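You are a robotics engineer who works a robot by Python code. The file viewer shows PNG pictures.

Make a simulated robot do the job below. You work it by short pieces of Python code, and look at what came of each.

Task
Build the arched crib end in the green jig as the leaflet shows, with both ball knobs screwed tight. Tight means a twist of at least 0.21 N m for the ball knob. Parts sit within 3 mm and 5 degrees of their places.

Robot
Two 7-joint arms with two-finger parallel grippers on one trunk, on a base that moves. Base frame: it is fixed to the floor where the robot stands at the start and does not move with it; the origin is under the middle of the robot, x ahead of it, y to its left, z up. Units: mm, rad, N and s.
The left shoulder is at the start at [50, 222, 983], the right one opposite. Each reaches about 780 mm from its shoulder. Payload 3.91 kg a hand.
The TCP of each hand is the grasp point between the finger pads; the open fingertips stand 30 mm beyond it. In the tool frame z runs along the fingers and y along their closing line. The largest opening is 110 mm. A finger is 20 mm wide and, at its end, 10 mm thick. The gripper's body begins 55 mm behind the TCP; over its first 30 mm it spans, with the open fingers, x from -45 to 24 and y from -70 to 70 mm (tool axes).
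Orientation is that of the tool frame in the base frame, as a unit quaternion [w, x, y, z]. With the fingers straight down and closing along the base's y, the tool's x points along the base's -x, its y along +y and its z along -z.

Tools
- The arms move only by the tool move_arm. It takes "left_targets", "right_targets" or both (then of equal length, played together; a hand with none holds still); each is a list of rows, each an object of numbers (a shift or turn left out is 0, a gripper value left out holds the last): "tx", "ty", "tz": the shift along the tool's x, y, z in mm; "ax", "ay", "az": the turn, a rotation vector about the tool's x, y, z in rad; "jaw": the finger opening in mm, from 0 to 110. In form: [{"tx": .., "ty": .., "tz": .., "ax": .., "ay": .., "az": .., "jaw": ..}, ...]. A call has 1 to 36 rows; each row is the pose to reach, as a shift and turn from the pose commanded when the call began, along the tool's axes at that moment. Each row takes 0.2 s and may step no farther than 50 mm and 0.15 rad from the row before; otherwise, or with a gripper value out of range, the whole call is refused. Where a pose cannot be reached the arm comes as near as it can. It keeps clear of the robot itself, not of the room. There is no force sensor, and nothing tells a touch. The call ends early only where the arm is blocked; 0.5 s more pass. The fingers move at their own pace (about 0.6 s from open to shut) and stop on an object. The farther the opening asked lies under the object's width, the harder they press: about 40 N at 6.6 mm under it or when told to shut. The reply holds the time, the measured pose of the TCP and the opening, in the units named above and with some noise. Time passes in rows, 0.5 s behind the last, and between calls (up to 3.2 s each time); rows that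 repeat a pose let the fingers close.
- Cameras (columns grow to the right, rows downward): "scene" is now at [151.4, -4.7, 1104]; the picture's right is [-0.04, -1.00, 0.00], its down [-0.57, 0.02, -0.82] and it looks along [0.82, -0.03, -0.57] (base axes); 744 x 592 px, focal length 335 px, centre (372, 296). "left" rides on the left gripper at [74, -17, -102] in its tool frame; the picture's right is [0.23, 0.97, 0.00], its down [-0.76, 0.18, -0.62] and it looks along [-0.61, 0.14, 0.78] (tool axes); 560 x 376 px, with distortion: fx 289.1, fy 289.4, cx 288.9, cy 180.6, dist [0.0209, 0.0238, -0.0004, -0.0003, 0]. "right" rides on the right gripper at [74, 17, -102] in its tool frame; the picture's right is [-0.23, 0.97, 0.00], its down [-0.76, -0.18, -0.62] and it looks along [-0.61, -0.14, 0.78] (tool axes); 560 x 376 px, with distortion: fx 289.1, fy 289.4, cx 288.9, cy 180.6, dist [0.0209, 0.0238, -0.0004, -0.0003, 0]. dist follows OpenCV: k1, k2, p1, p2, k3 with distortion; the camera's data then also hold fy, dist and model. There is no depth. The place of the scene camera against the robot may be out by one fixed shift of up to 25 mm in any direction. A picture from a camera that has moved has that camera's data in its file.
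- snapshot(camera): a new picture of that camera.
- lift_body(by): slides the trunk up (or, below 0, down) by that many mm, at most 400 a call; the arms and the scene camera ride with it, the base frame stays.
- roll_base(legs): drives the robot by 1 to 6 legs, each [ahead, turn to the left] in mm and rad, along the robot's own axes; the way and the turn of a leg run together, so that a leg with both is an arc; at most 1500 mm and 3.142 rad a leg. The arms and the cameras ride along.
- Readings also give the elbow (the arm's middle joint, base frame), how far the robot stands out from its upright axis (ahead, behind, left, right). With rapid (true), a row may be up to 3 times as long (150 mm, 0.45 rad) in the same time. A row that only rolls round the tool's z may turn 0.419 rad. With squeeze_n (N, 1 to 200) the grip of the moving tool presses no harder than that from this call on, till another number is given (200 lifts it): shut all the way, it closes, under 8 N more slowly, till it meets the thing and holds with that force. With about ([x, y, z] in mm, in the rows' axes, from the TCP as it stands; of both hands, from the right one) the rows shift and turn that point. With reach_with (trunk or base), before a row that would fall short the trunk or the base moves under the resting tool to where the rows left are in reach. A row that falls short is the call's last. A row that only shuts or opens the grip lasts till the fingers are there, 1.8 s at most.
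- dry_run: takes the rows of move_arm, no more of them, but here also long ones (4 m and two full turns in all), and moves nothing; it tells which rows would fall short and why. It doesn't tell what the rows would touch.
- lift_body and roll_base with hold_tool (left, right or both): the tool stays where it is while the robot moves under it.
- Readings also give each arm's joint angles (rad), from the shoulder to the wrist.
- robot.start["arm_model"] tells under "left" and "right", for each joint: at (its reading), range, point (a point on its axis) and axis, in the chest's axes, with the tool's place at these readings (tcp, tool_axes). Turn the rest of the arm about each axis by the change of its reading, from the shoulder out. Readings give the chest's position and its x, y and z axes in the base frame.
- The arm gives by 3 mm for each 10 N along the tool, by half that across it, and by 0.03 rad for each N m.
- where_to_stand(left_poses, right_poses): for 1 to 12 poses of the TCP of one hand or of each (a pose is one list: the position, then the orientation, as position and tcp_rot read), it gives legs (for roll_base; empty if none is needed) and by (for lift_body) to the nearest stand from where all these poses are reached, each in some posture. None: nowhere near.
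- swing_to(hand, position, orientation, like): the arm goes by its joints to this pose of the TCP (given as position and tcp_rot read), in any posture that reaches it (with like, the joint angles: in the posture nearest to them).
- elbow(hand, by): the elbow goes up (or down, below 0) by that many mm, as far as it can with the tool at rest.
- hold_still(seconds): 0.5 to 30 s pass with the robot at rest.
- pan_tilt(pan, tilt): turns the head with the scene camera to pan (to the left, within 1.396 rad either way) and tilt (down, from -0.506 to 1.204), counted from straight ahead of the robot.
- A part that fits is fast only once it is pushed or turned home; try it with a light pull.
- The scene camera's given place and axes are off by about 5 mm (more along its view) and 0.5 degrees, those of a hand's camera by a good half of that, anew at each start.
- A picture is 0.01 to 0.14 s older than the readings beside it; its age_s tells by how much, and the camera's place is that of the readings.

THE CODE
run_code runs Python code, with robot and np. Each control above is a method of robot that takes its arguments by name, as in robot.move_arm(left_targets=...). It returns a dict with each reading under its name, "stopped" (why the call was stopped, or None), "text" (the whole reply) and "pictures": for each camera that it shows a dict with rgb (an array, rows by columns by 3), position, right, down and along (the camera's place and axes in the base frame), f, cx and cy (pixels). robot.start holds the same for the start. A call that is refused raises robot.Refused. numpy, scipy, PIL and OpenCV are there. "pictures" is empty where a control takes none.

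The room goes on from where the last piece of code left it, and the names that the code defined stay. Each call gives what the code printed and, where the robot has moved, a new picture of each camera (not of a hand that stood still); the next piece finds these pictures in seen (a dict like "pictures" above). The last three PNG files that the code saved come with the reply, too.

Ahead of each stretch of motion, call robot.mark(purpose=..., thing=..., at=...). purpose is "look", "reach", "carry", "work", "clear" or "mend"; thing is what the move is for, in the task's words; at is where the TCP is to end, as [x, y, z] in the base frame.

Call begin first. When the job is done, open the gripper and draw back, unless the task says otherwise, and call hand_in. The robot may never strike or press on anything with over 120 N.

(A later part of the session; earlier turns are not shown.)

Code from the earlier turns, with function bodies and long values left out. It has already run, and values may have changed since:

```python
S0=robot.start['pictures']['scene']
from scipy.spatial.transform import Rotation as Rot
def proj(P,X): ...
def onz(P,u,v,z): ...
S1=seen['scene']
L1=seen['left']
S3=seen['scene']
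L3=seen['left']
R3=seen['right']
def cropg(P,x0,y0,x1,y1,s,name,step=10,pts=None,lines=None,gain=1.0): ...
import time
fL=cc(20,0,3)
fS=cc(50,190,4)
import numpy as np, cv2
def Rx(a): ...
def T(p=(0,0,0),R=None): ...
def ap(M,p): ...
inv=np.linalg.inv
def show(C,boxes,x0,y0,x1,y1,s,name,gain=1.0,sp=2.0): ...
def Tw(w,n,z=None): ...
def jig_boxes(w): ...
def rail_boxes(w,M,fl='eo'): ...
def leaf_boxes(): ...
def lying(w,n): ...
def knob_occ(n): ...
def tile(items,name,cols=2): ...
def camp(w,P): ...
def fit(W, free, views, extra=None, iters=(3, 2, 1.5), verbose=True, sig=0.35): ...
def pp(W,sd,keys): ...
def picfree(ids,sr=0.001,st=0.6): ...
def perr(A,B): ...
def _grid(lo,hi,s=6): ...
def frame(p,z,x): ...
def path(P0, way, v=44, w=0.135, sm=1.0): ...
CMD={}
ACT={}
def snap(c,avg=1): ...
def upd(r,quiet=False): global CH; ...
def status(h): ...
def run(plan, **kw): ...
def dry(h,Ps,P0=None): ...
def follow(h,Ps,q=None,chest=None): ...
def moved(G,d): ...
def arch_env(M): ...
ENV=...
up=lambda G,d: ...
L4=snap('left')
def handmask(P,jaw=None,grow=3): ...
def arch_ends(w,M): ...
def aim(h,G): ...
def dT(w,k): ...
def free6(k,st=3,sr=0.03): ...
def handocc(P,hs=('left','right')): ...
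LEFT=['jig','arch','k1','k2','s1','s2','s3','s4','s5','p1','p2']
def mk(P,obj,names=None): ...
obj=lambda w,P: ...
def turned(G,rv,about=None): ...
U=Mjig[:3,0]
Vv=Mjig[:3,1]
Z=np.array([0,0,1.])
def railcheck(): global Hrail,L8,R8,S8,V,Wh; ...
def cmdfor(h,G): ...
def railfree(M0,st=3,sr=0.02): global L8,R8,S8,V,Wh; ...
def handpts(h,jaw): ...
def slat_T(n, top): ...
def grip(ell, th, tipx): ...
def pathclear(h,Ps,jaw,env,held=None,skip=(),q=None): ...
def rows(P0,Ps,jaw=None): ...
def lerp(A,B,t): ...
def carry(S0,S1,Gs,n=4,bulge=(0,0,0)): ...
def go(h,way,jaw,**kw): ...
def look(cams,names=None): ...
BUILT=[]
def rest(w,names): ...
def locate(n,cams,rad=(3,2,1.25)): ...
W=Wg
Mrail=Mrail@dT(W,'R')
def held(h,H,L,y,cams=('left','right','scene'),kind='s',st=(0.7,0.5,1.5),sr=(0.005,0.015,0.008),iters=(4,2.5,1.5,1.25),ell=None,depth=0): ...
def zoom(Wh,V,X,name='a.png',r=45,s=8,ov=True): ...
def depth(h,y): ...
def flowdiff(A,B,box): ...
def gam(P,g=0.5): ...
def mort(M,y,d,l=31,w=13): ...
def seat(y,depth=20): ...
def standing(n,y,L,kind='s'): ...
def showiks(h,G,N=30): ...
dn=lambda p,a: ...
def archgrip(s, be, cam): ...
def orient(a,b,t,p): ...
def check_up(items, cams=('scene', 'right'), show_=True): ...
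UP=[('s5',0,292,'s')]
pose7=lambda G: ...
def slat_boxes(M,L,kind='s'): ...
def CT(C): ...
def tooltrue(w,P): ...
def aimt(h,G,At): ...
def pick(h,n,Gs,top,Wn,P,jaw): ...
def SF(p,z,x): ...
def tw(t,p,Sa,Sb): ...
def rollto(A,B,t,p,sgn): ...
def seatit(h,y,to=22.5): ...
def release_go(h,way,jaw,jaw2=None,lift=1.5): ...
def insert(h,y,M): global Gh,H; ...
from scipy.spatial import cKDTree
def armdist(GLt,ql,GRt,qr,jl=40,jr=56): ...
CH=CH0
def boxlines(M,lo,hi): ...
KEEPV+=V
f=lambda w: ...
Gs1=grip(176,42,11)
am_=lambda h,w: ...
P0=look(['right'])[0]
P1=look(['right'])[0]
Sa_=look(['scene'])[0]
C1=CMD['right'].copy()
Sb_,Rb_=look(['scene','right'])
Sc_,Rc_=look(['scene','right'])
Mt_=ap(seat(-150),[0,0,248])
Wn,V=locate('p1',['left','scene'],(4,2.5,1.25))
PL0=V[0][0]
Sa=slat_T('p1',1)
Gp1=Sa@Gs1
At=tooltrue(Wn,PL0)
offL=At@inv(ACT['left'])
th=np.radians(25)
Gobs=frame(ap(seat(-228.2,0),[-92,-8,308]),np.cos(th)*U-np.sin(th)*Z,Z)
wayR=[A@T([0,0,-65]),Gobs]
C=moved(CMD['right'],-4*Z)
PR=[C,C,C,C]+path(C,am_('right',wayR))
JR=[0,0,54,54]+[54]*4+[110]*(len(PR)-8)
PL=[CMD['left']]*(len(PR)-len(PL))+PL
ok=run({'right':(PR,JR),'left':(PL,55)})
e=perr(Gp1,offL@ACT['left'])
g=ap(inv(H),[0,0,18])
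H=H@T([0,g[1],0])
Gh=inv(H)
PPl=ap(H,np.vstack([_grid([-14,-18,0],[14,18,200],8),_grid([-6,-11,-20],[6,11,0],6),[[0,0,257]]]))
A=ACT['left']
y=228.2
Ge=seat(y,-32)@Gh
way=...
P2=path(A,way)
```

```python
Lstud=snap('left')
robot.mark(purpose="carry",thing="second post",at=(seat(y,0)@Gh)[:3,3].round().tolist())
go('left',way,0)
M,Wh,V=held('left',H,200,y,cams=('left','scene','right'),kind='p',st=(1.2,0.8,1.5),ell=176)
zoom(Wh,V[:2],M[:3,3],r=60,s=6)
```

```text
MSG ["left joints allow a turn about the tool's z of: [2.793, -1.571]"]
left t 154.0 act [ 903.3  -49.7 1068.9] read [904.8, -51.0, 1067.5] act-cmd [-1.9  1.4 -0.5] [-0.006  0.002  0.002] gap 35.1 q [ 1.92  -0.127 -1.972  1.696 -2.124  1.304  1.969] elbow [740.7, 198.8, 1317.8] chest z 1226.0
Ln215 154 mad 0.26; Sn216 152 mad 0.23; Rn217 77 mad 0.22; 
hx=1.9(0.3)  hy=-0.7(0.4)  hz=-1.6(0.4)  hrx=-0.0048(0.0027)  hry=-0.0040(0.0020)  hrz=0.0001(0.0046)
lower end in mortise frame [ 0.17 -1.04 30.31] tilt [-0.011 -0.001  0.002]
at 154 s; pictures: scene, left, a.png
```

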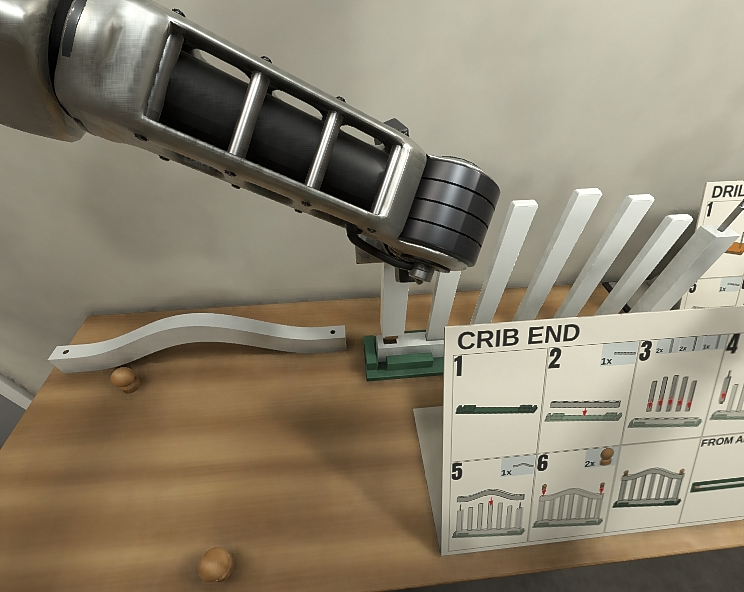

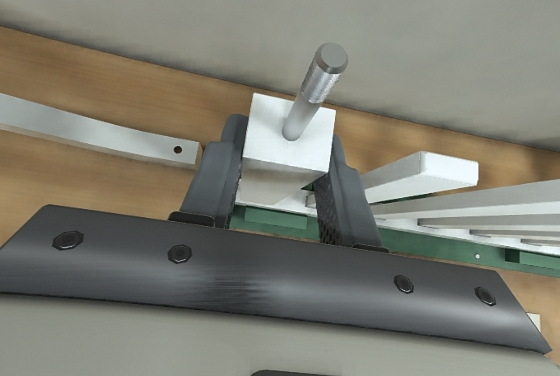

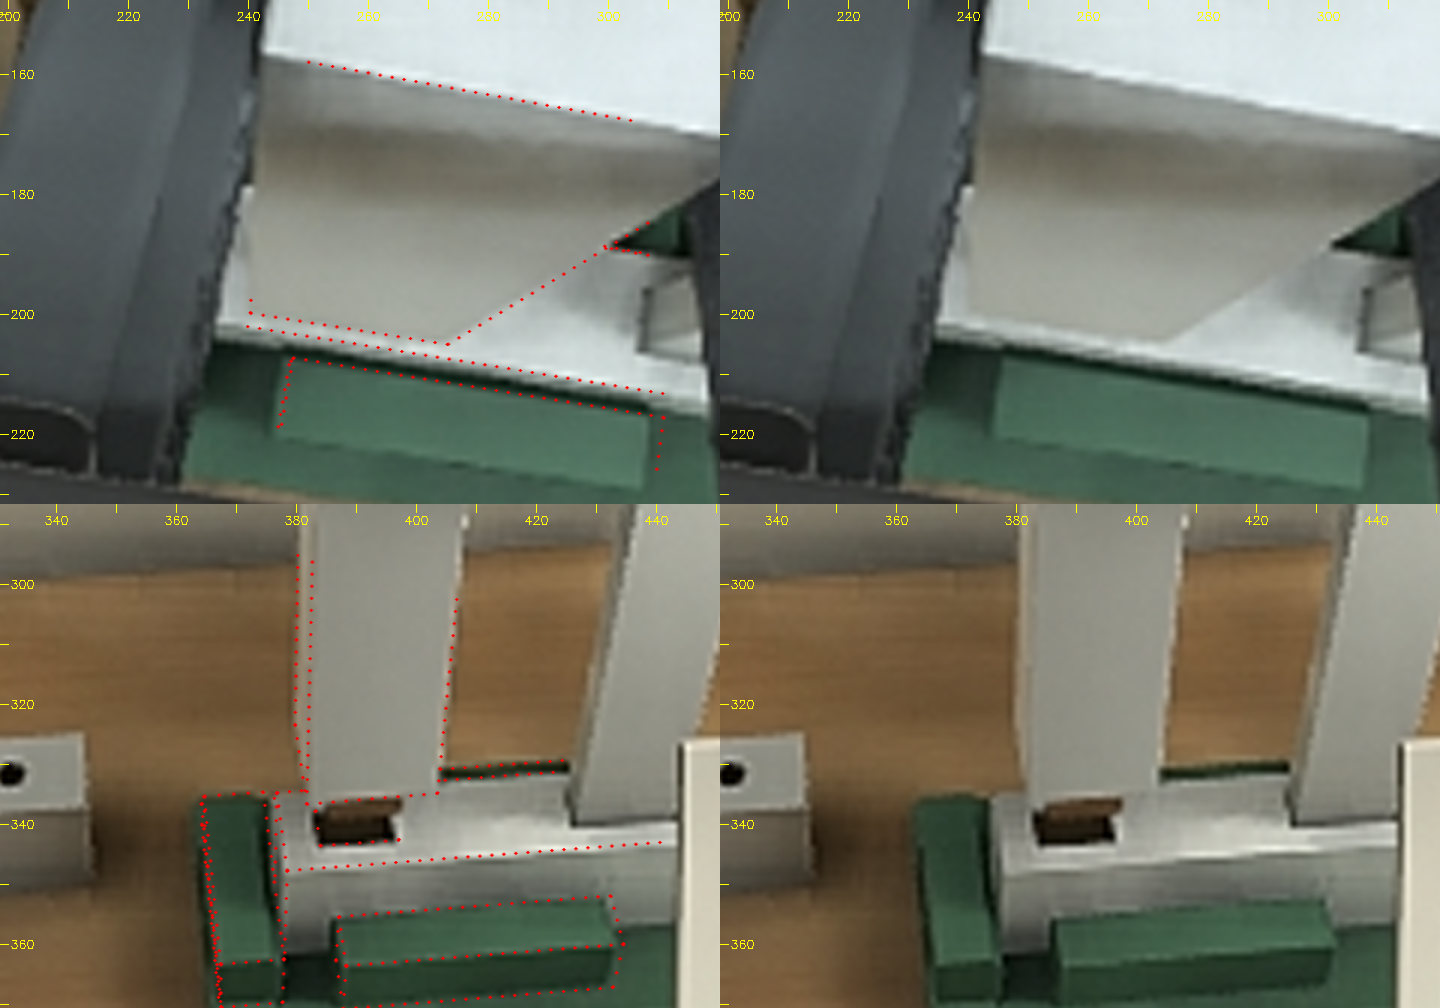

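```python
M=moved(M,-0.6*Vv);H=inv(ACT['left'])@M;Gh=inv(H)
go('left',[(seat(y,-23)@Gh,6,0.012),(seat(y,-14)@Gh,4)],0,sm=0.4);d=depth('left',y);print(d)
if d[0][2]<15.5:
    robot.mark(purpose="work",thing="second post",at=(seat(y,0)@Gh)[:3,3].round().tolist())
    seatit('left',y,7.0)
P=look(['scene'])[0];cropg(P,350,300,450,385,10,'a.png')
```

```text
MSG ["left joints allow a turn about the tool's z of: [2.269, -1.571]"]
left t 155.4 act [ 903.8  -51.7 1052.6] read [906.0, -53.7, 1051.5] act-cmd [-1.5 -0.1 -0.6] [-0.     0.001  0.001] gap 35.1 q [ 1.888 -0.147 -2.     1.677 -2.147  1.302  1.979] elbow [745.4, 196.0, 1309.2] chest z 1226.0
(array([ 0.49, -0.62, 13.92]), array([ 0.005, -0.001, -0.   ]))
MSG ["left joints allow a turn about the tool's z of: [1.92, -1.571]"]
left t 156.7 act [ 904.2  -51.9 1038.1] read [905.0, -51.2, 1036.7] act-cmd [-1.1 -0.4  5.9] [-0.    -0.006  0.003] gap 35.1 q [ 1.861 -0.168 -2.035  1.665 -2.178  1.29   2.011] elbow [746.3, 188.7, 1302.4] chest z 1226.8
(array([ 2.21, -0.91, -0.37]), array([ 0.005, -0.008,  0.001]))
at 157 s; pictures: scene, left, a.png
```

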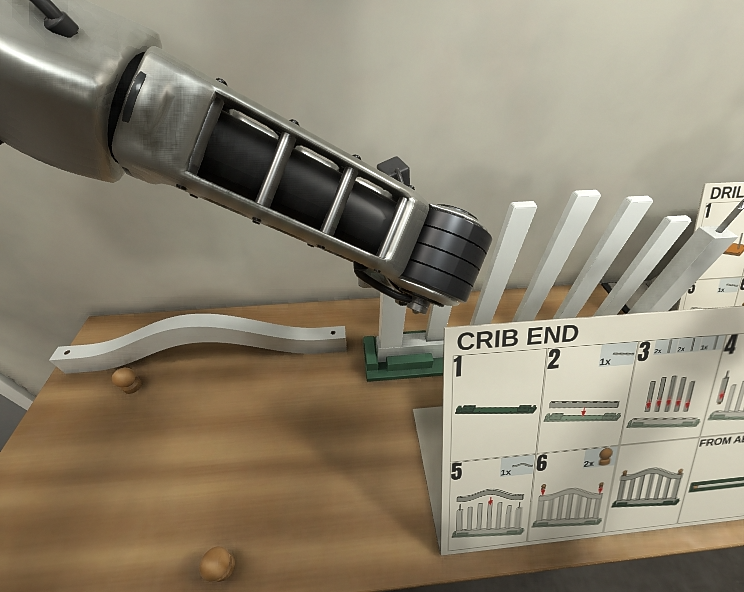

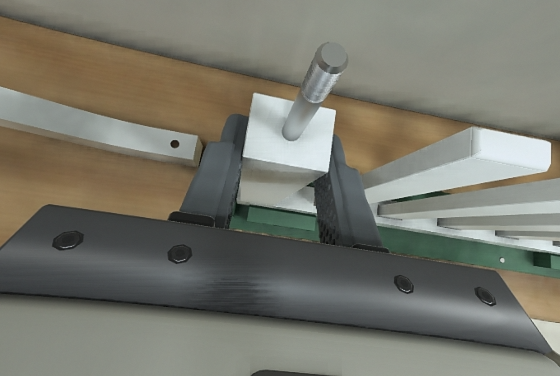

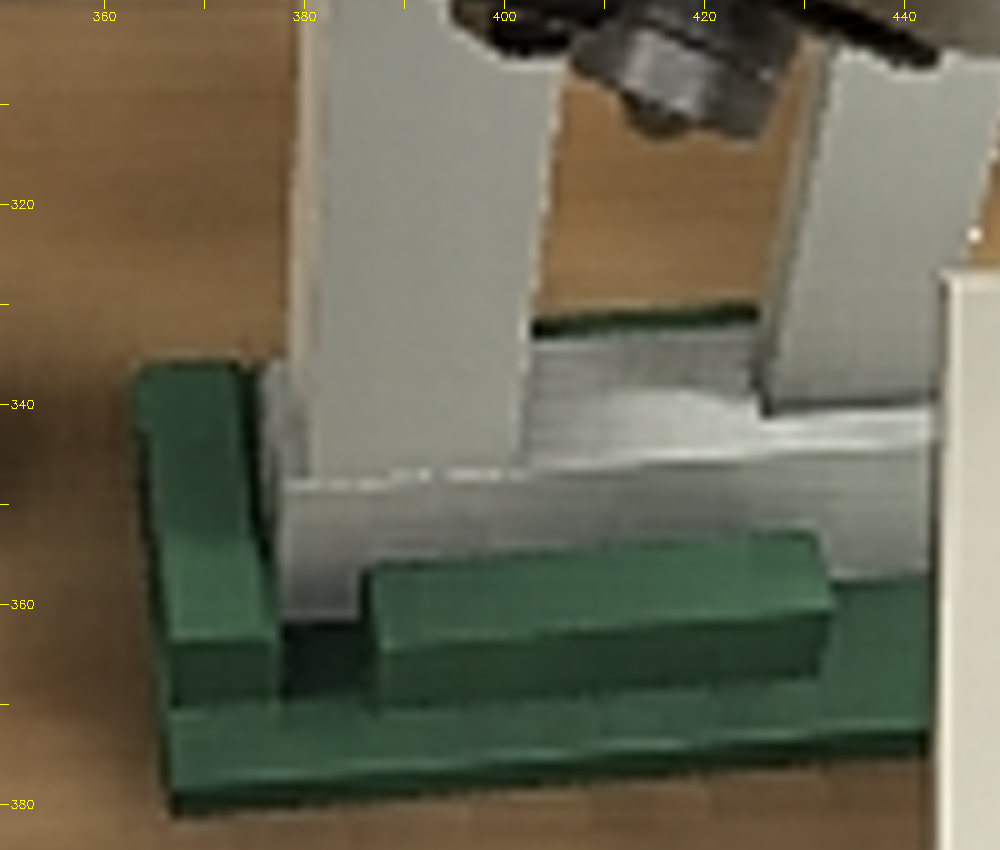

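```python
W.update(aA=60.,aS=205.,aT=42.,aw=28.,aT2=0.,ap_=0.)
def az(w,s):
    s=np.abs(s);c=np.where(s<w['aS'],0.5*(1+np.cos(np.pi*s/w['aS'])),0);return w['aA']*(c+w['ap_']*c*(1-c))
YS=np.r_[-250,np.linspace(-210,210,29),250]
def arch_boxes(w,M,fl='eoy'):
    B=[];z=az(w,YS);hw=w['aw']/2
    for i in range(len(YS)-1):
        Sh=np.eye(4);k=(z[i+1]-z[i])/(YS[i+1]-YS[i]);Sh[2,1]=k;Sh[2,3]=z[i]-k*YS[i]
        t=w['aT']+w['aT2']*(z[i]+z[i+1])/120
        B.append((M@Sh,[-hw,YS[i],0],[hw,YS[i+1],t],fl))
    for s in(-1,1):
        y=sorted([s*250,s*249.9]);B.append((M,[-hw,y[0],0],[hw,y[1],w['aT']],'eX'))
    return B
def mkA(P,names):
    return (P,lambda w:arch_boxes(w,Tw(w,'arch'))+names(w))
def w0(w): return jig_boxes(w)+rail_boxes(w,Tw(w,'rail'),'eon')+leaf_boxes()+knob_occ('k1')+knob_occ('k2')+sum([lying(w,n) for n in('s1','s2','s3','s4','s5','p1','p2')],[])
bfA=lambda w:arch_boxes(w,Tw(w,'arch'))+w0(w)
FA={'archx':(None,3),'archy':(None,3),'archa':(None,.01),'aA':(60,4),'aS':(205,15),'aT':(42,1),'aw':(28,1),'aT2':(0,2),'ap_':(0,.3)}
t0=time.time();WA,sd=fit(W,FA,[(P,bfA) for P in(S0,S1,S3,L3,R3,L4,L1)],iters=(3,2,1.25));pp(WA,sd,list(FA));print(time.time()-t0)
show(camp(WA,S3),bfA(WA),50,190,370,280,5,'a.png')
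for nm,P,uv in(('ahL',S3,fS(143,203)),('ahR',S3,fS(1142,204)),('ahL',L3,fL(1535,167)),('ahR',L3,fL(860,295))): print(nm,ap(inv(Tw(WA,'arch')),onz(camp(WA,P),*uv,WA['zt']+WA['aT'])))
Pn=look(['left'])[0];cropg(Pn,155,125,200,165,16,'b.png');cn=camp(W,Pn);print('mm/px at hole',np.linalg.norm(ap(Tw(WA,'arch'),[0,-228,42])-cn['position'])/289)
```

```text
S0 632 mad 0.16; S1 634 mad 0.14; S3 985 mad 0.17; L3 582 mad 0.17; R3 395 mad 0.24; Ln5 464 mad 0.12; L1 399 mad 0.15; 
archx=934.9(0.1)  archy=278.8(0.3)  archa=0.0753(0.0005)  aA=60.4(0.4)  aS=205.4(1.8)  aT=42.0(0.2)  aw=28.0(0.1)  aT2=-0.0(0.4)  ap_=-0.0(0.0)
9.034489393234253
ahL [ -0.378 228.016  42.041]
ahR [  -0.042 -228.135   42.041]
ahL [  0.159 228.83   42.041]
ahR [  -0.105 -227.944   42.041]
mm/px at hole 1.1975359892980284
at 157 s; pictures: a.png, b.png
```

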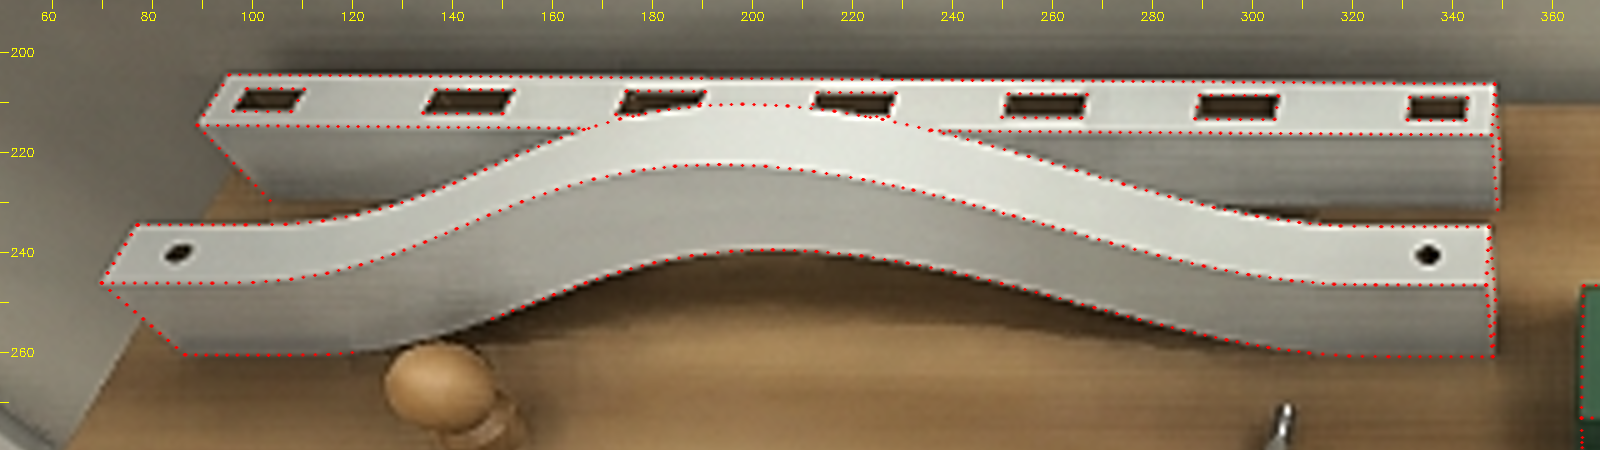

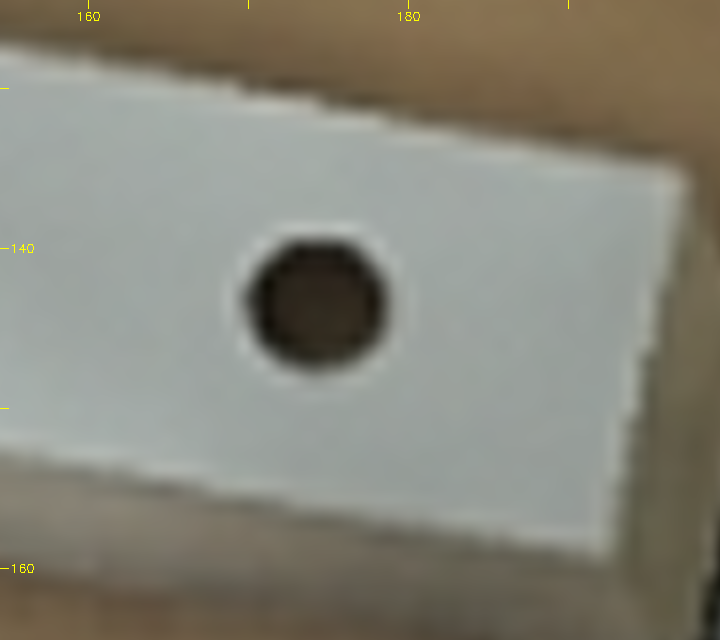

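```python
for k in FA: W[k]=WA[k]
W.update(aA=60.2,aS=205.,aT=42.,aw=28.,aT2=0.,ap_=0.)
archz=lambda s:az(W,np.asarray(s,float))
Ma=Tw(W,'arch');ENV['arch']=arch_env(Ma)
standing('p1',228.2,200,'p');UP.append(('p1',228.2,200,'p'))
be=np.radians(28);sA=122
GA=frame([0,sA+6,float(archz(sA))+42-4],[0,-np.sin(be),-np.cos(be)],[0,-1,0]);Gpa=Ma@GA
tip=ap(GA,[[9.6,0,30],[-9.6,0,30]]);print('tips above underside',tip[:,2]-archz(tip[:,1]),Gpa[:3,3])
A=moved(ACT['left'],0*Z)
wayL=[A@T([0,0,-62]),orient(A,Gpa,.3,[865,110,1095]),orient(A,Gpa,.8,[912,370,1010]),Gpa@T([0,0,-110]),Gpa@T([0,0,-62])]
P=path(A,wayL);q=pathclear('left',P,54,ENV);P1_=path(P[-1],[Gpa],v=20);q=pathclear('left',P1_,41,ENV,q=q)
Mtop=Mrail@T([0,0,242])
AP=np.vstack([np.c_[np.full(101,x),np.linspace(-250,250,101),archz(np.linspace(-250,250,101))+z] for x in(-14,14) for z in(0,21,42)]);APl=ap(inv(GA),AP)
way2=[(moved(Gpa,[0,0,80]),25),moved(Gpa,[0,-15,270]),moved(lerp(Ma,Mtop,0.22),[0,0,0])@GA,moved(Mtop,25*Vv+92*Z)@GA,(moved(Mtop,68*Z)@GA,14)];way2[2][2,3]=(moved(Mtop,95*Z)@GA)[2,3]
P2=path(Gpa,way2,v=40);pathclear('left',P2[1:],28,ENV,APl,skip=('arch','table'),q=q)
print(dry('left',P[::2]+[Gpa]+P2[::2]+[P2[-1],Mtop@GA],ACT['left']))
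RH=ap(ACT['right'],np.vstack(list(handpts('right',110).values())));print('to right hand',min(cKDTree(RH).query(ap(G,APl))[0].min() for G in P2+[Mtop@GA]))
```

```text
tips above underside [8.512 7.177] [925.227 406.392 853.16 ]
 n 18 ikerr 0.0 margin 0.05 q [ 1.444  0.729 -2.096  0.639 -0.615  1.287 -1.954] 
 [(7.1, 'fing', 'upp1', 1), (12.0, 'body', 'leaf', 0), (30.6, 'fing', 'arch', 17), (37.8, 'fing', 'k2', 17), (77.3, 'body', 'wall', 14), (107.8, 'fing', 'wall', 11)]
 n 6 ikerr 0.0 margin 0.47 q [ 1.318  0.644 -2.075  0.578 -0.583  1.199 -1.978] 
 [(-0.0, 'fing', 'k2', 5), (6.5, 'fing', 'arch', 2)]
 n 25 ikerr 0.0 margin 0.1 q [ 2.023 -0.298 -1.977  0.786 -0.578  1.145 -0.709] 
 [(12.8, 'fing', 'k2', 0), (15.6, 'held', 'upp1', 24), (15.6, 'held', 'upp2', 24), (21.3, 'held', 'ups5', 16), (21.4, 'held', 'k2', 0), (32.8, 'held', 'ups1', 18)]
every row is in reach
to right hand 46.9684273539144
at 157 s; pictures: scene
```

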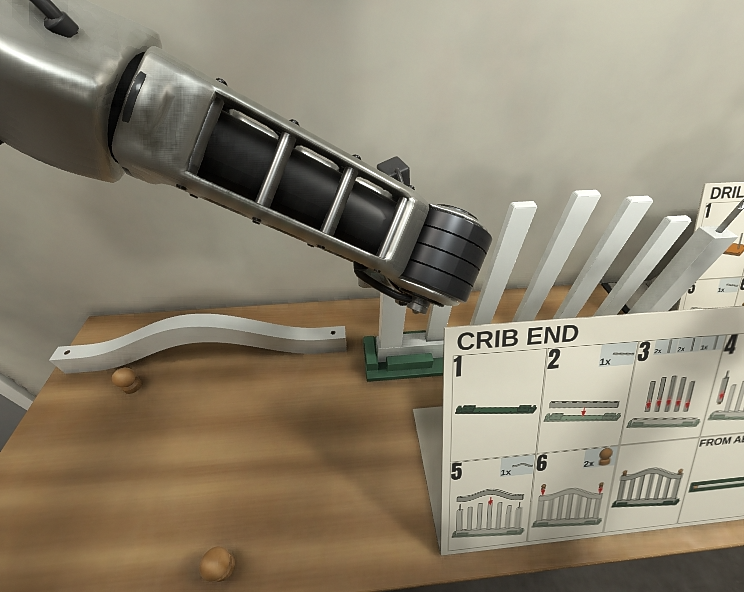

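```python
robot.mark(purpose="reach",thing="arch",at=Gpa[:3,3].round().tolist())
C=moved(CMD['left'],5*Z);CA=moved(ACT['left'],0*Z);offc=lambda G:moved(G,[1,0,0.5])
PL=[C,C,C]+path(C,[C@T([0,0,-62])]+[offc(w) for w in wayL[1:]]);JL=[0,54,54]+[54]*7+[41]*(len(PL)-10)
run({'left':(PL,JL)})
LEFT.remove('arch')
Ps=look(['left','scene']);F={'archx':(None,2),'archy':(None,2),'archa':(None,.005)};F.update(picfree([P['id'] for P in Ps],0.0007,0.5))
V=[mk(P,lambda w,P:arch_boxes(w,Tw(w,'arch'))) for P in Ps];Wn,sd=fit(W,F,V);print([round(Wn[k]-W[k],4) for k in list(F)[:3]]);pp(Wn,sd,list(F)[3:10])
show(camp(Wn,Ps[0]),V[0][1](Wn),100,0,500,280,3,'a.png')
LEFT.append('arch');Wh,V2=check_up(UP,('scene','right'),False);LEFT.remove('arch')
```

```text
MSG ["left joints allow a turn about the tool's z of: [1.047, -5.061]"]
left t 161.6 act [924.5 435.7 905.7] read [924.5, 433.9, 907.5] act-cmd [ 0.4  0.2 -2.7] [-0.001  0.001  0.004] gap 41.4 q [ 1.379  0.761 -1.883  0.663 -0.798  1.312 -1.895] elbow [660.3, 441.2, 1174.6] chest z 1227.4
Ln226 56 mad 0.10; Sn227 163 mad 0.17; 
[-0.0277, -0.0556, 0.0007]
Ln226_0=0.0000(0.0007)  Ln226_1=-0.0002(0.0007)  Ln226_2=0.0002(0.0007)  Ln226_3=0.1(0.3)  Ln226_4=0.0(0.5)  Ln226_5=-0.0(0.5)  b_Ln226=0.1(0.3)
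Sn228 935 mad 0.20; Rn229 458 mad 0.16; 
s5 foot [-0.2 -0.   0.4] top [ 0.1 -0.4  0.4] yaw -0.006 sd z 0.5 rx 0.0014 ry 0.0014
s4 foot [-0.1  0.1  0.6] top [ 0.3 -0.   0.6] yaw 0.001 sd z 0.6 rx 0.0017 ry 0.0017
s1 foot [0.  0.1 0.5] top [ 0.6 -0.   0.5] yaw -0.004 sd z 0.5 rx 0.0014 ry 0.0013
s2 foot [ 0.  -0.1  0.5] top [ 0.6 -0.4  0.5] yaw -0.000 sd z 0.5 rx 0.0016 ry 0.0017
s3 foot [ 0.1  0.  -0.2] top [ 1.3 -0.2 -0.2] yaw -0.002 sd z 0.6 rx 0.0018 ry 0.0025
p2 foot [-0.1  0.  -0.2] top [-0.6  0.4 -0.2] yaw 0.002 sd z 0.5 rx 0.0022 ry 0.0021
p1 foot [ 0.1  0.2 -0.1] top [-0.4  0.5 -0.1] yaw 0.004 sd z 0.7 rx 0.0025 ry 0.0050
at 162 s; pictures: scene, left, a.png
```

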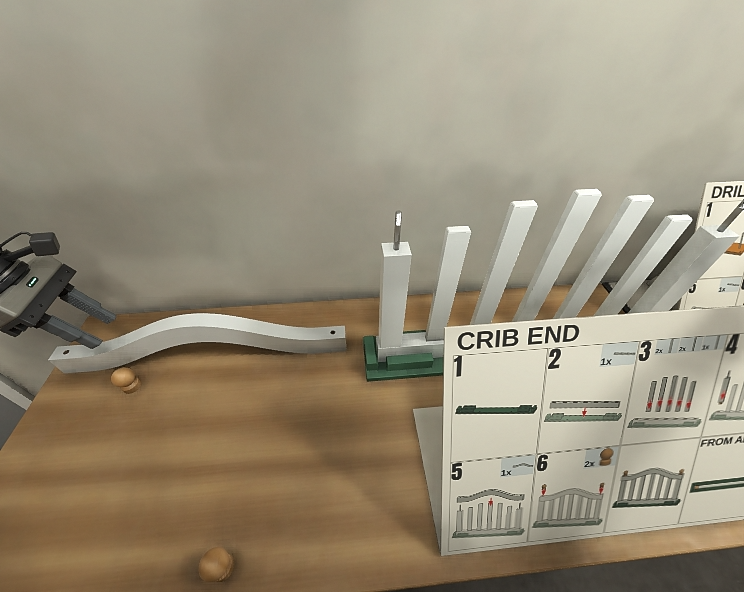

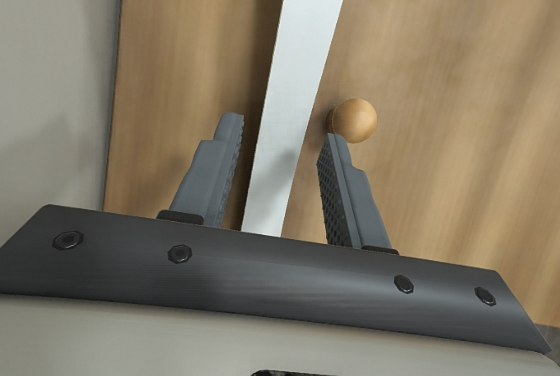

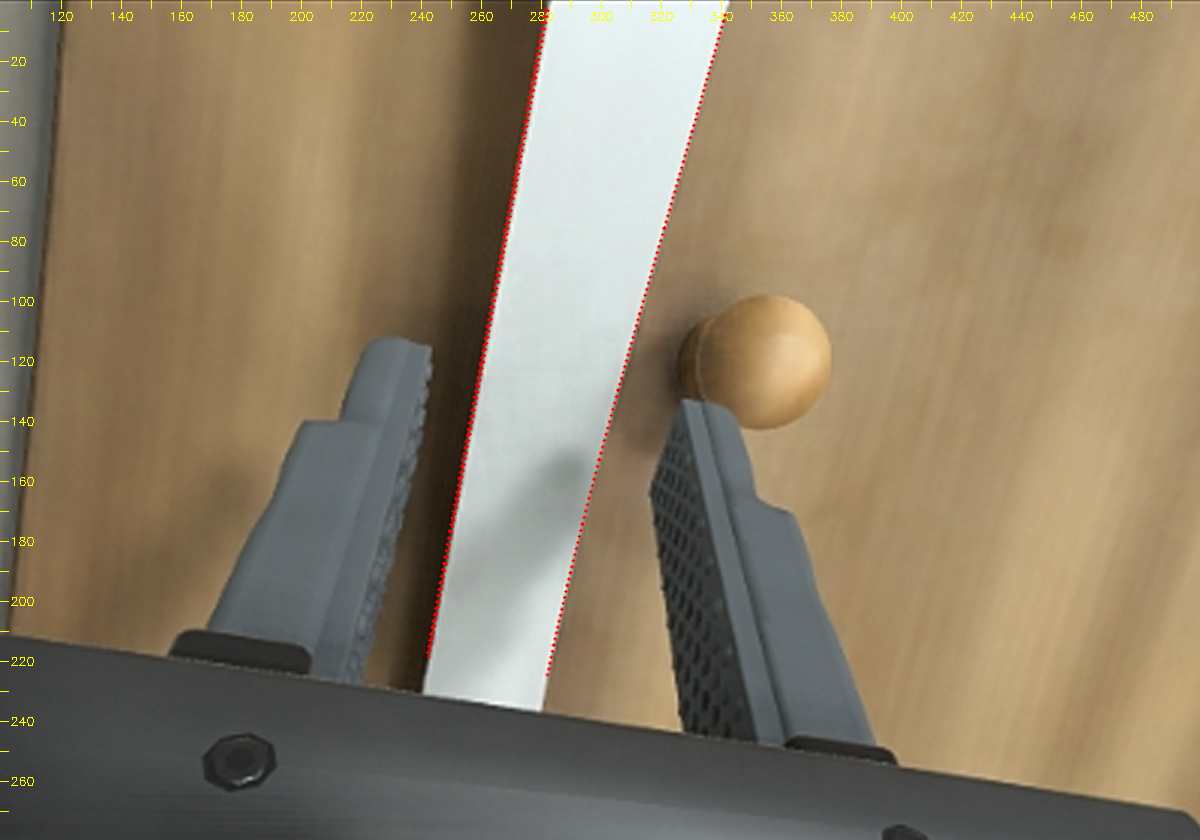

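```python
Lk2=Ps[0];Wk2=Wn
for c in 'xya': W['arch'+c]=Wn['arch'+c]
Ma=Tw(W,'arch');Gpa=Ma@GA;At=tooltrue(Wn,Ps[0]);offL=At@inv(ACT['left'])
ok=run({'left':(path(CMD['left'],[aimt('left',Gpa,At)],v=18,sm=0.7),41)});e=perr(Gpa,offL@ACT['left']);print(e)
assert ok and np.abs(e[:3]).max()<3.2
run({'left':([CMD['left']],0)})
HA=inv(offL@ACT['left'])@Ma;g=ap(inv(HA),[0,0,15]);HA=HA@T([g[0],0,0])
robot.mark(purpose="carry",thing="arch",at=(Mtop@inv(HA))[:3,3].round().tolist())
run({'left':(path(CMD['left'],[moved(CMD['left'],[0,-5,110])],v=25),0)})
def archfit(HA,cams,st=(1,1.5,1.5),sr=(0.015,0.008,0.006),up=False,iters=(5,3,2,1.25)):
    Ps=look(cams);A=ACT['left'].copy();gg=T([0,sA,40]);f=lambda w:A@HA@gg@dT(w,'h')@inv(gg)
    F=free6('h',st,sr);F.update(picfree([P['id'] for P in Ps],0.0012,0.8))
    def ob(w,P):
        B=arch_boxes(w,f(w))
        if up:
            for n,y,L,k in UP: B+=slat_boxes(seat(y,20 if k=='s' else 0)@dT(w,n+'u'),L,k)
        return B
    if up:
        for n,y,L,k in UP:
            F.update({n+'urx':(0,0.004 if k=='p' else 0.006),n+'ury':(0,0.004 if k=='p' else 0.012),n+'ux':(0,.3),n+'uy':(0,.3)})
    sv=BUILT[:]
    if up: BUILT.clear()
    V=[mk(P,ob) for P in Ps]
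    try:
        Wh,sd=fit(W,F,V,iters=iters);pp(Wh,sd,list(F)[:6])
        V=[(P,(lambda B:lambda w:B)(bf(Wh))) for P,bf in V]
    finally: BUILT[:]=sv
    M=f(Wh);D=inv(Mtop)@M
    print('arch in top frame',D[:3,3].round(1),Rot.from_matrix(D[:3,:3]).as_rotvec().round(4),'holes L',(ap(D,[0,228.2,0])-[0,228.2,0]).round(1),'R',(ap(D,[0,-228.2,0])+[0,228.2,0]).round(1))
    if up: print({n:(ap(dT(Wh,n+'u'),[0,0,L+(55 if k=='p' else 0)]))[:2].round(1).tolist() for n,y,L,k in UP})
    return M,Wh,V
M,Wh,V=archfit(HA,('left','scene'));D=inv(Ma)@M;print(D[:3,3],Rot.from_matrix(D[:3,:3]).as_rotvec())
show(camp(Wh,V[1][0]),V[1][1](Wh),0,200,420,400,3.5,'a.png')
```

```text
MSG ["left joints allow a turn about the tool's z of: [1.047, -5.061]"]
left t 163.5 act [925.5 406.  856. ] read [923.8, 406.2, 854.2] act-cmd [ 1.  -0.1  0.1] [-0.     0.003 -0.002] gap 41.4 q [ 1.267  0.686 -1.861  0.621 -0.789  1.223 -1.916] elbow [670.0, 424.4, 1147.5] chest z 1227.4
[ 0.561 -0.326  2.81   0.123  0.557 -1.82 ]
MSG ["left joints allow a turn about the tool's z of: [1.047, -5.061]"]
left t 164.1 act [925.3 406.4 855.1] read [923.7, 406.0, 854.9] act-cmd [ 0.8  0.3 -0.8] [-0.     0.003  0.001] gap 27.6 q [ 1.267  0.688 -1.861  0.63  -0.791  1.216 -1.911] elbow [667.3, 423.6, 1147.6] chest z 1227.4
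MSG ["left joints allow a turn about the tool's z of: [1.396, -4.887]"]
left t 166.0 act [925.1 402.7 966.6] read [924.5, 400.7, 965.0] act-cmd [0.6 1.7 0.7] [ 0.006 -0.001 -0.004] gap 27.6 q [ 1.571  0.859 -1.95   0.969 -0.843  1.281 -1.695] elbow [643.0, 460.5, 1216.4] chest z 1224.4
Ln236 43 mad 0.10; Sn237 205 mad 0.18; 
hx=0.2(0.5)  hy=0.0(0.9)  hz=-0.1(0.8)  hrx=0.0083(0.0027)  hry=-0.0013(0.0040)  hrz=-0.0019(0.0022)
arch in top frame [  35.8  552.3 -144.3] [ 0.014 -0.006 -0.003] holes L [  36.4  552.3 -141. ] R [  35.1  552.3 -147.6]
[ -0.501  -2.882 109.643] [ 0.014 -0.006 -0.006]
at 166 s; pictures: scene, left, a.png
```

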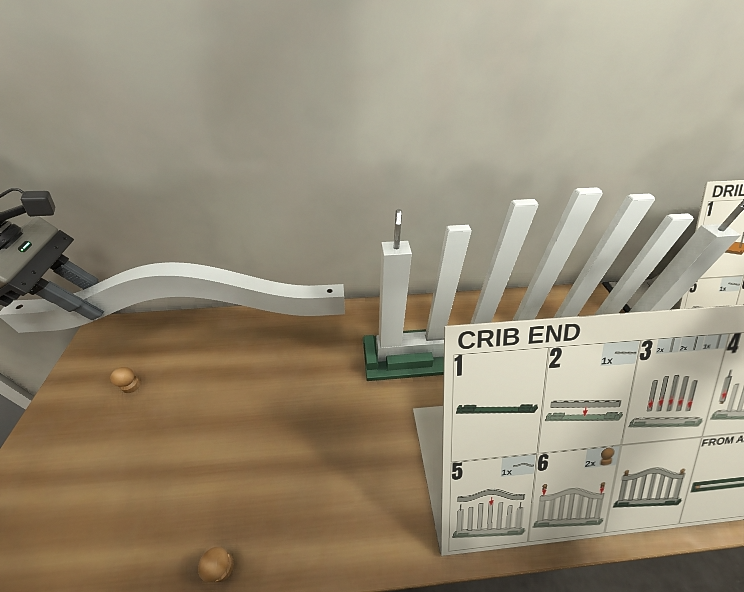

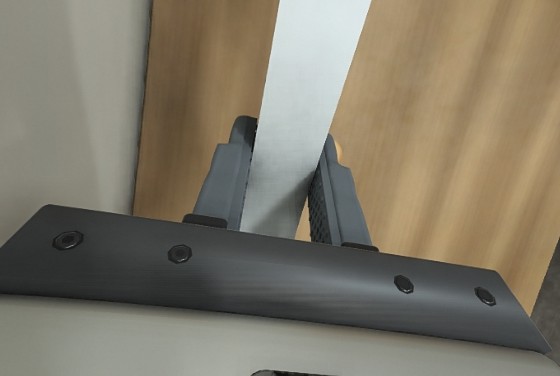

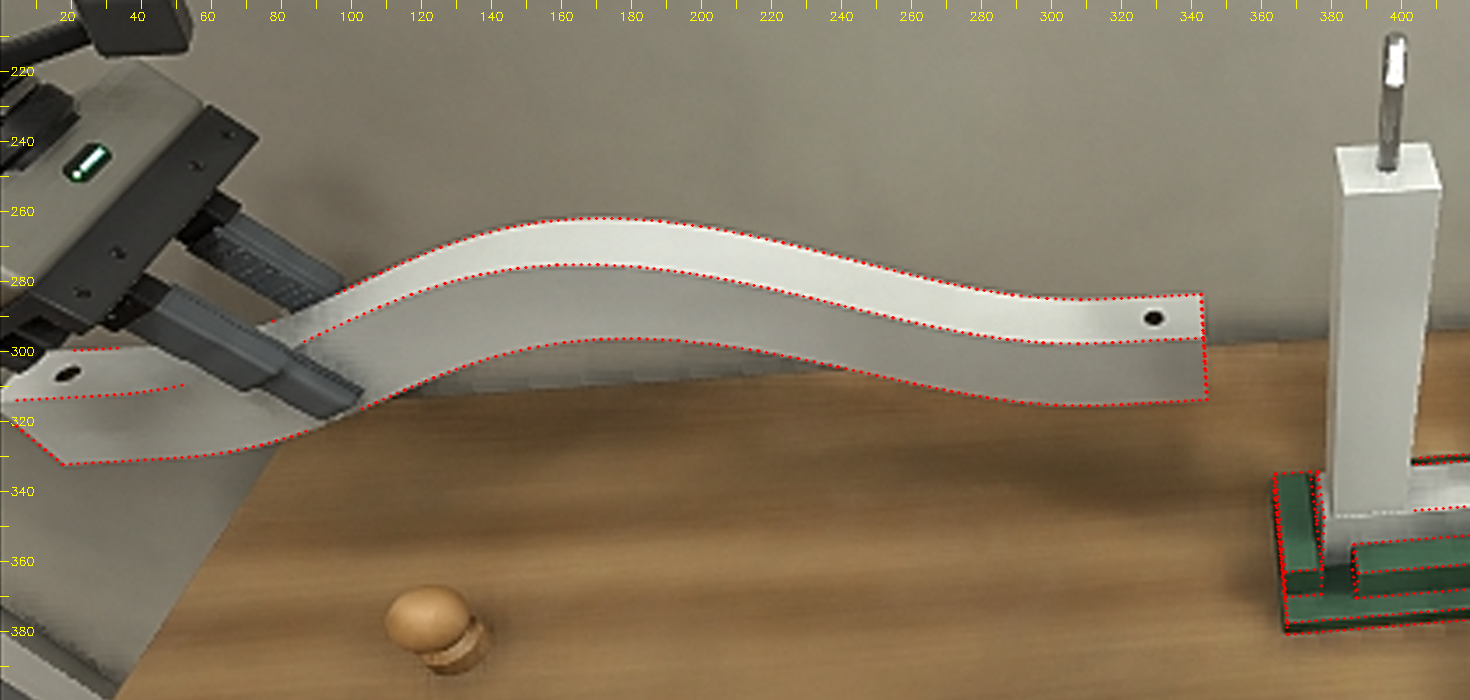

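```python
HA=inv(ACT['left'])@M
robot.mark(purpose="look",thing="studs of both posts",at=ACT['left'][:3,3].round().tolist())
r=upd(robot.pan_tilt(pan=-0.5,tilt=0.7));print(r['head pan, tilt'])
Wh,V=check_up(UP,('scene','right'),False)
def studlines(y,L=255,r=4):
    a=np.linspace(0,2*np.pi,13);c=[ap(seat(y,0),[r*np.cos(t),r*np.sin(t),L]) for t in a]
    return [(c[i],c[i+1]) for i in range(12)]
def zs(P,X,r=16,s=16,**k):
    C=camp(Wh,P);u,v=proj(C,X)[0].round().astype(int);return lambda:cropg(C,u-r,v-r,u+r,v+r,s,'_t.png',**k)
tile([zs(V[0][0],ap(seat(228.2,0),[0,0,250]),lines=studlines(228.2)),zs(V[0][0],ap(seat(-228.2,0),[0,0,250]),lines=studlines(-228.2)),zs(V[1][0],ap(seat(-228.2,0),[0,0,250]),lines=studlines(-228.2))],'a.png',3)
```

```text
[-0.499, 0.698]
Sn240 703 mad 0.18; Rn241 462 mad 0.16; 
s5 foot [-0.2 -0.   0.4] top [ 0.1 -0.3  0.4] yaw -0.007 sd z 0.5 rx 0.0015 ry 0.0014
s4 foot [-0.   0.1  1. ] top [0.2 0.  1. ] yaw 0.001 sd z 0.8 rx 0.0017 ry 0.0019
s1 foot [-0.   0.1  0.3] top [0.6 0.  0.3] yaw -0.005 sd z 0.5 rx 0.0015 ry 0.0015
s2 foot [-0.  -0.   0.4] top [ 0.6 -0.2  0.4] yaw -0.001 sd z 0.6 rx 0.0016 ry 0.0017
s3 foot [ 0.1  0.  -0.5] top [ 1.3 -0.  -0.5] yaw -0.001 sd z 0.6 rx 0.0019 ry 0.0026
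p2 foot [-0.1  0.  -0. ] top [-0.6  0.4 -0. ] yaw 0.001 sd z 0.6 rx 0.0023 ry 0.0024
p1 foot [ 0.1  0.1 -0.2] top [-0.5  0.6 -0.2] yaw -0.003 sd z 0.9 rx 0.0025 ry 0.0055
at 167 s; pictures: scene, a.png
```

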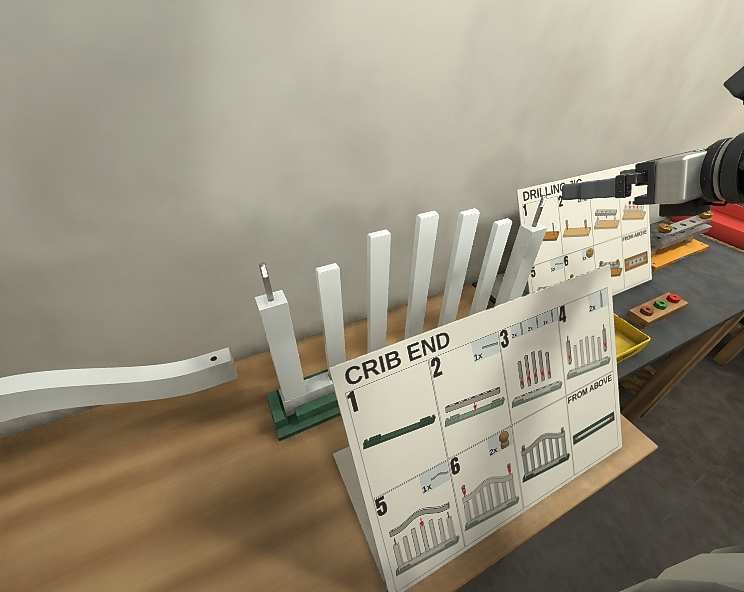

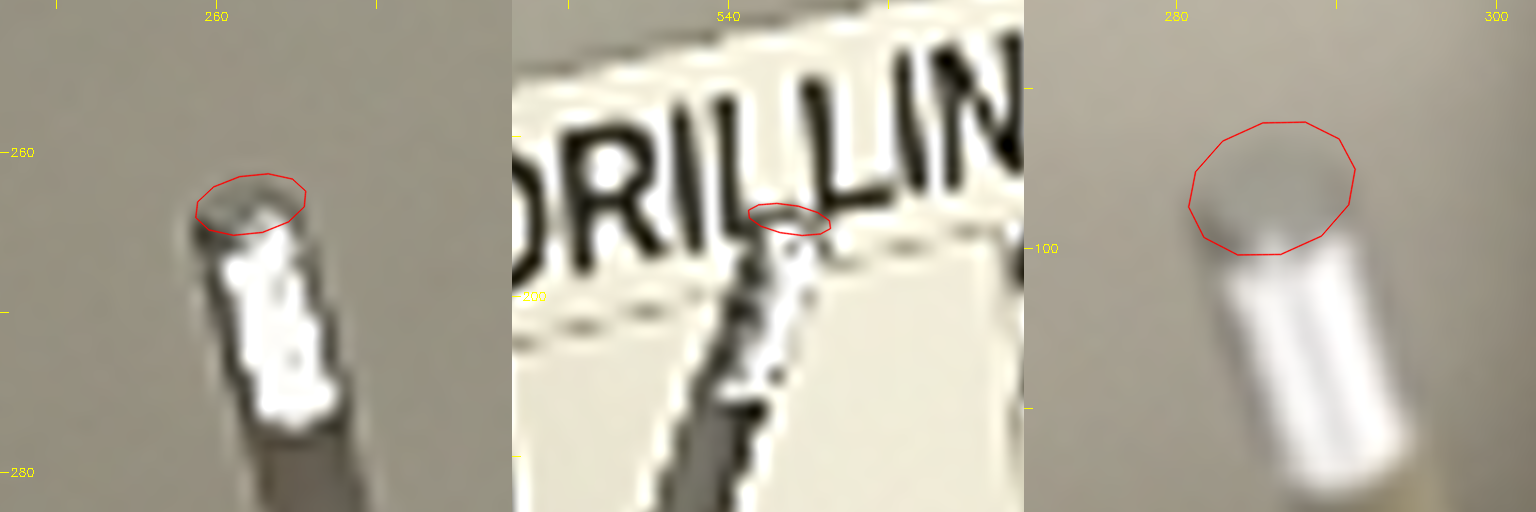

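```python
GAh=inv(HA);A=ACT['left']
def top(z,rx=0,d=(0,0)): return Mtop@T([d[0],d[1],z],Rx(rx))@GAh
w1=moved(A,[0,-8,170]);w2=top(100,-0.01,(20,440));w3=top(96,-0.01,(0,25))
way2=[w1,w2,w3,(top(68,-0.008),12)]
APl=ap(HA,AP);P2=path(A,way2,v=38);pathclear('left',P2,28,ENV,APl,skip=('arch','table'));print(dry('left',P2,A))
print(max(np.linalg.norm(ap(G,[0,0,-190])-ap(CH,[50,222.2,0])) for G in P2))
```

```text
n 24 ikerr 0.0 margin 0.14 q [ 1.957 -0.264 -1.82   0.797 -0.763  1.182 -0.651] 
 [(14.3, 'held', 'upp1', 23), (16.9, 'held', 'upp2', 23), (27.8, 'held', 'ups5', 14), (39.3, 'held', 'ups1', 16), (40.5, 'held', 'ups2', 12), (44.3, 'held', 'ups3', 23)]
every row is in reach
555.2715871865698
at 167 s; pictures: scene
```

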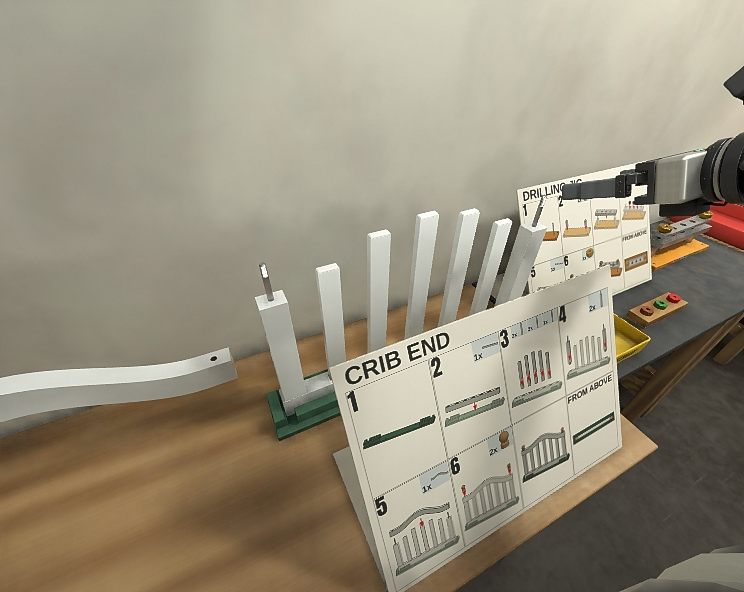

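```python
robot.mark(purpose="carry",thing="arch",at=top(0)[:3,3].round().tolist())
go('left',way2,0,v=38)
M,Wh,V=archfit(HA,('left','scene','right'),up=True)
show(camp(Wh,V[1][0]),V[1][1](Wh),200,100,600,360,3.8,'a.png');show(camp(Wh,V[2][0]),V[2][1](Wh),0,0,420,250,3.5,'b.png');show(camp(Wh,V[0][0]),V[0][1](Wh),140,0,460,250,3.5,'c.png')
```

```text
MSG ["left joints allow a turn about the tool's z of: [2.443, -3.142]"]
left t 173.1 act [ 927.9 -149.9 1175.9] read [926.5, -151.4, 1174.5] act-cmd [ 0.1  1.1 -0.7] [-0.003 -0.002  0.001] gap 27.6 q [ 1.974 -0.262 -1.838  0.817 -0.74   1.164 -0.639] elbow [730.8, 158.8, 1325.5] chest z 1222.9
Ln244 73 mad 0.12; Sn245 816 mad 0.16; Rn246 741 mad 0.15; 
hx=0.0(0.3)  hy=-0.4(0.4)  hz=0.4(0.3)  hrx=0.0068(0.0011)  hry=0.0006(0.0018)  hrz=-0.0018(0.0014)
arch in top frame [-1.2 -0.9 68.1] [-0.006 -0.001  0.003] holes L [-1.8 -0.9 66.7] R [-0.6 -0.9 69.5]
{'s5': [-0.1, -0.1], 's4': [0.1, 0.2], 's1': [0.4, 0.2], 's2': [0.2, -0.0], 's3': [0.7, -0.0], 'p2': [-1.0, 0.7], 'p1': [-0.8, 0.5]}
at 173 s; pictures: scene, left, a.png, b.png, c.png
```

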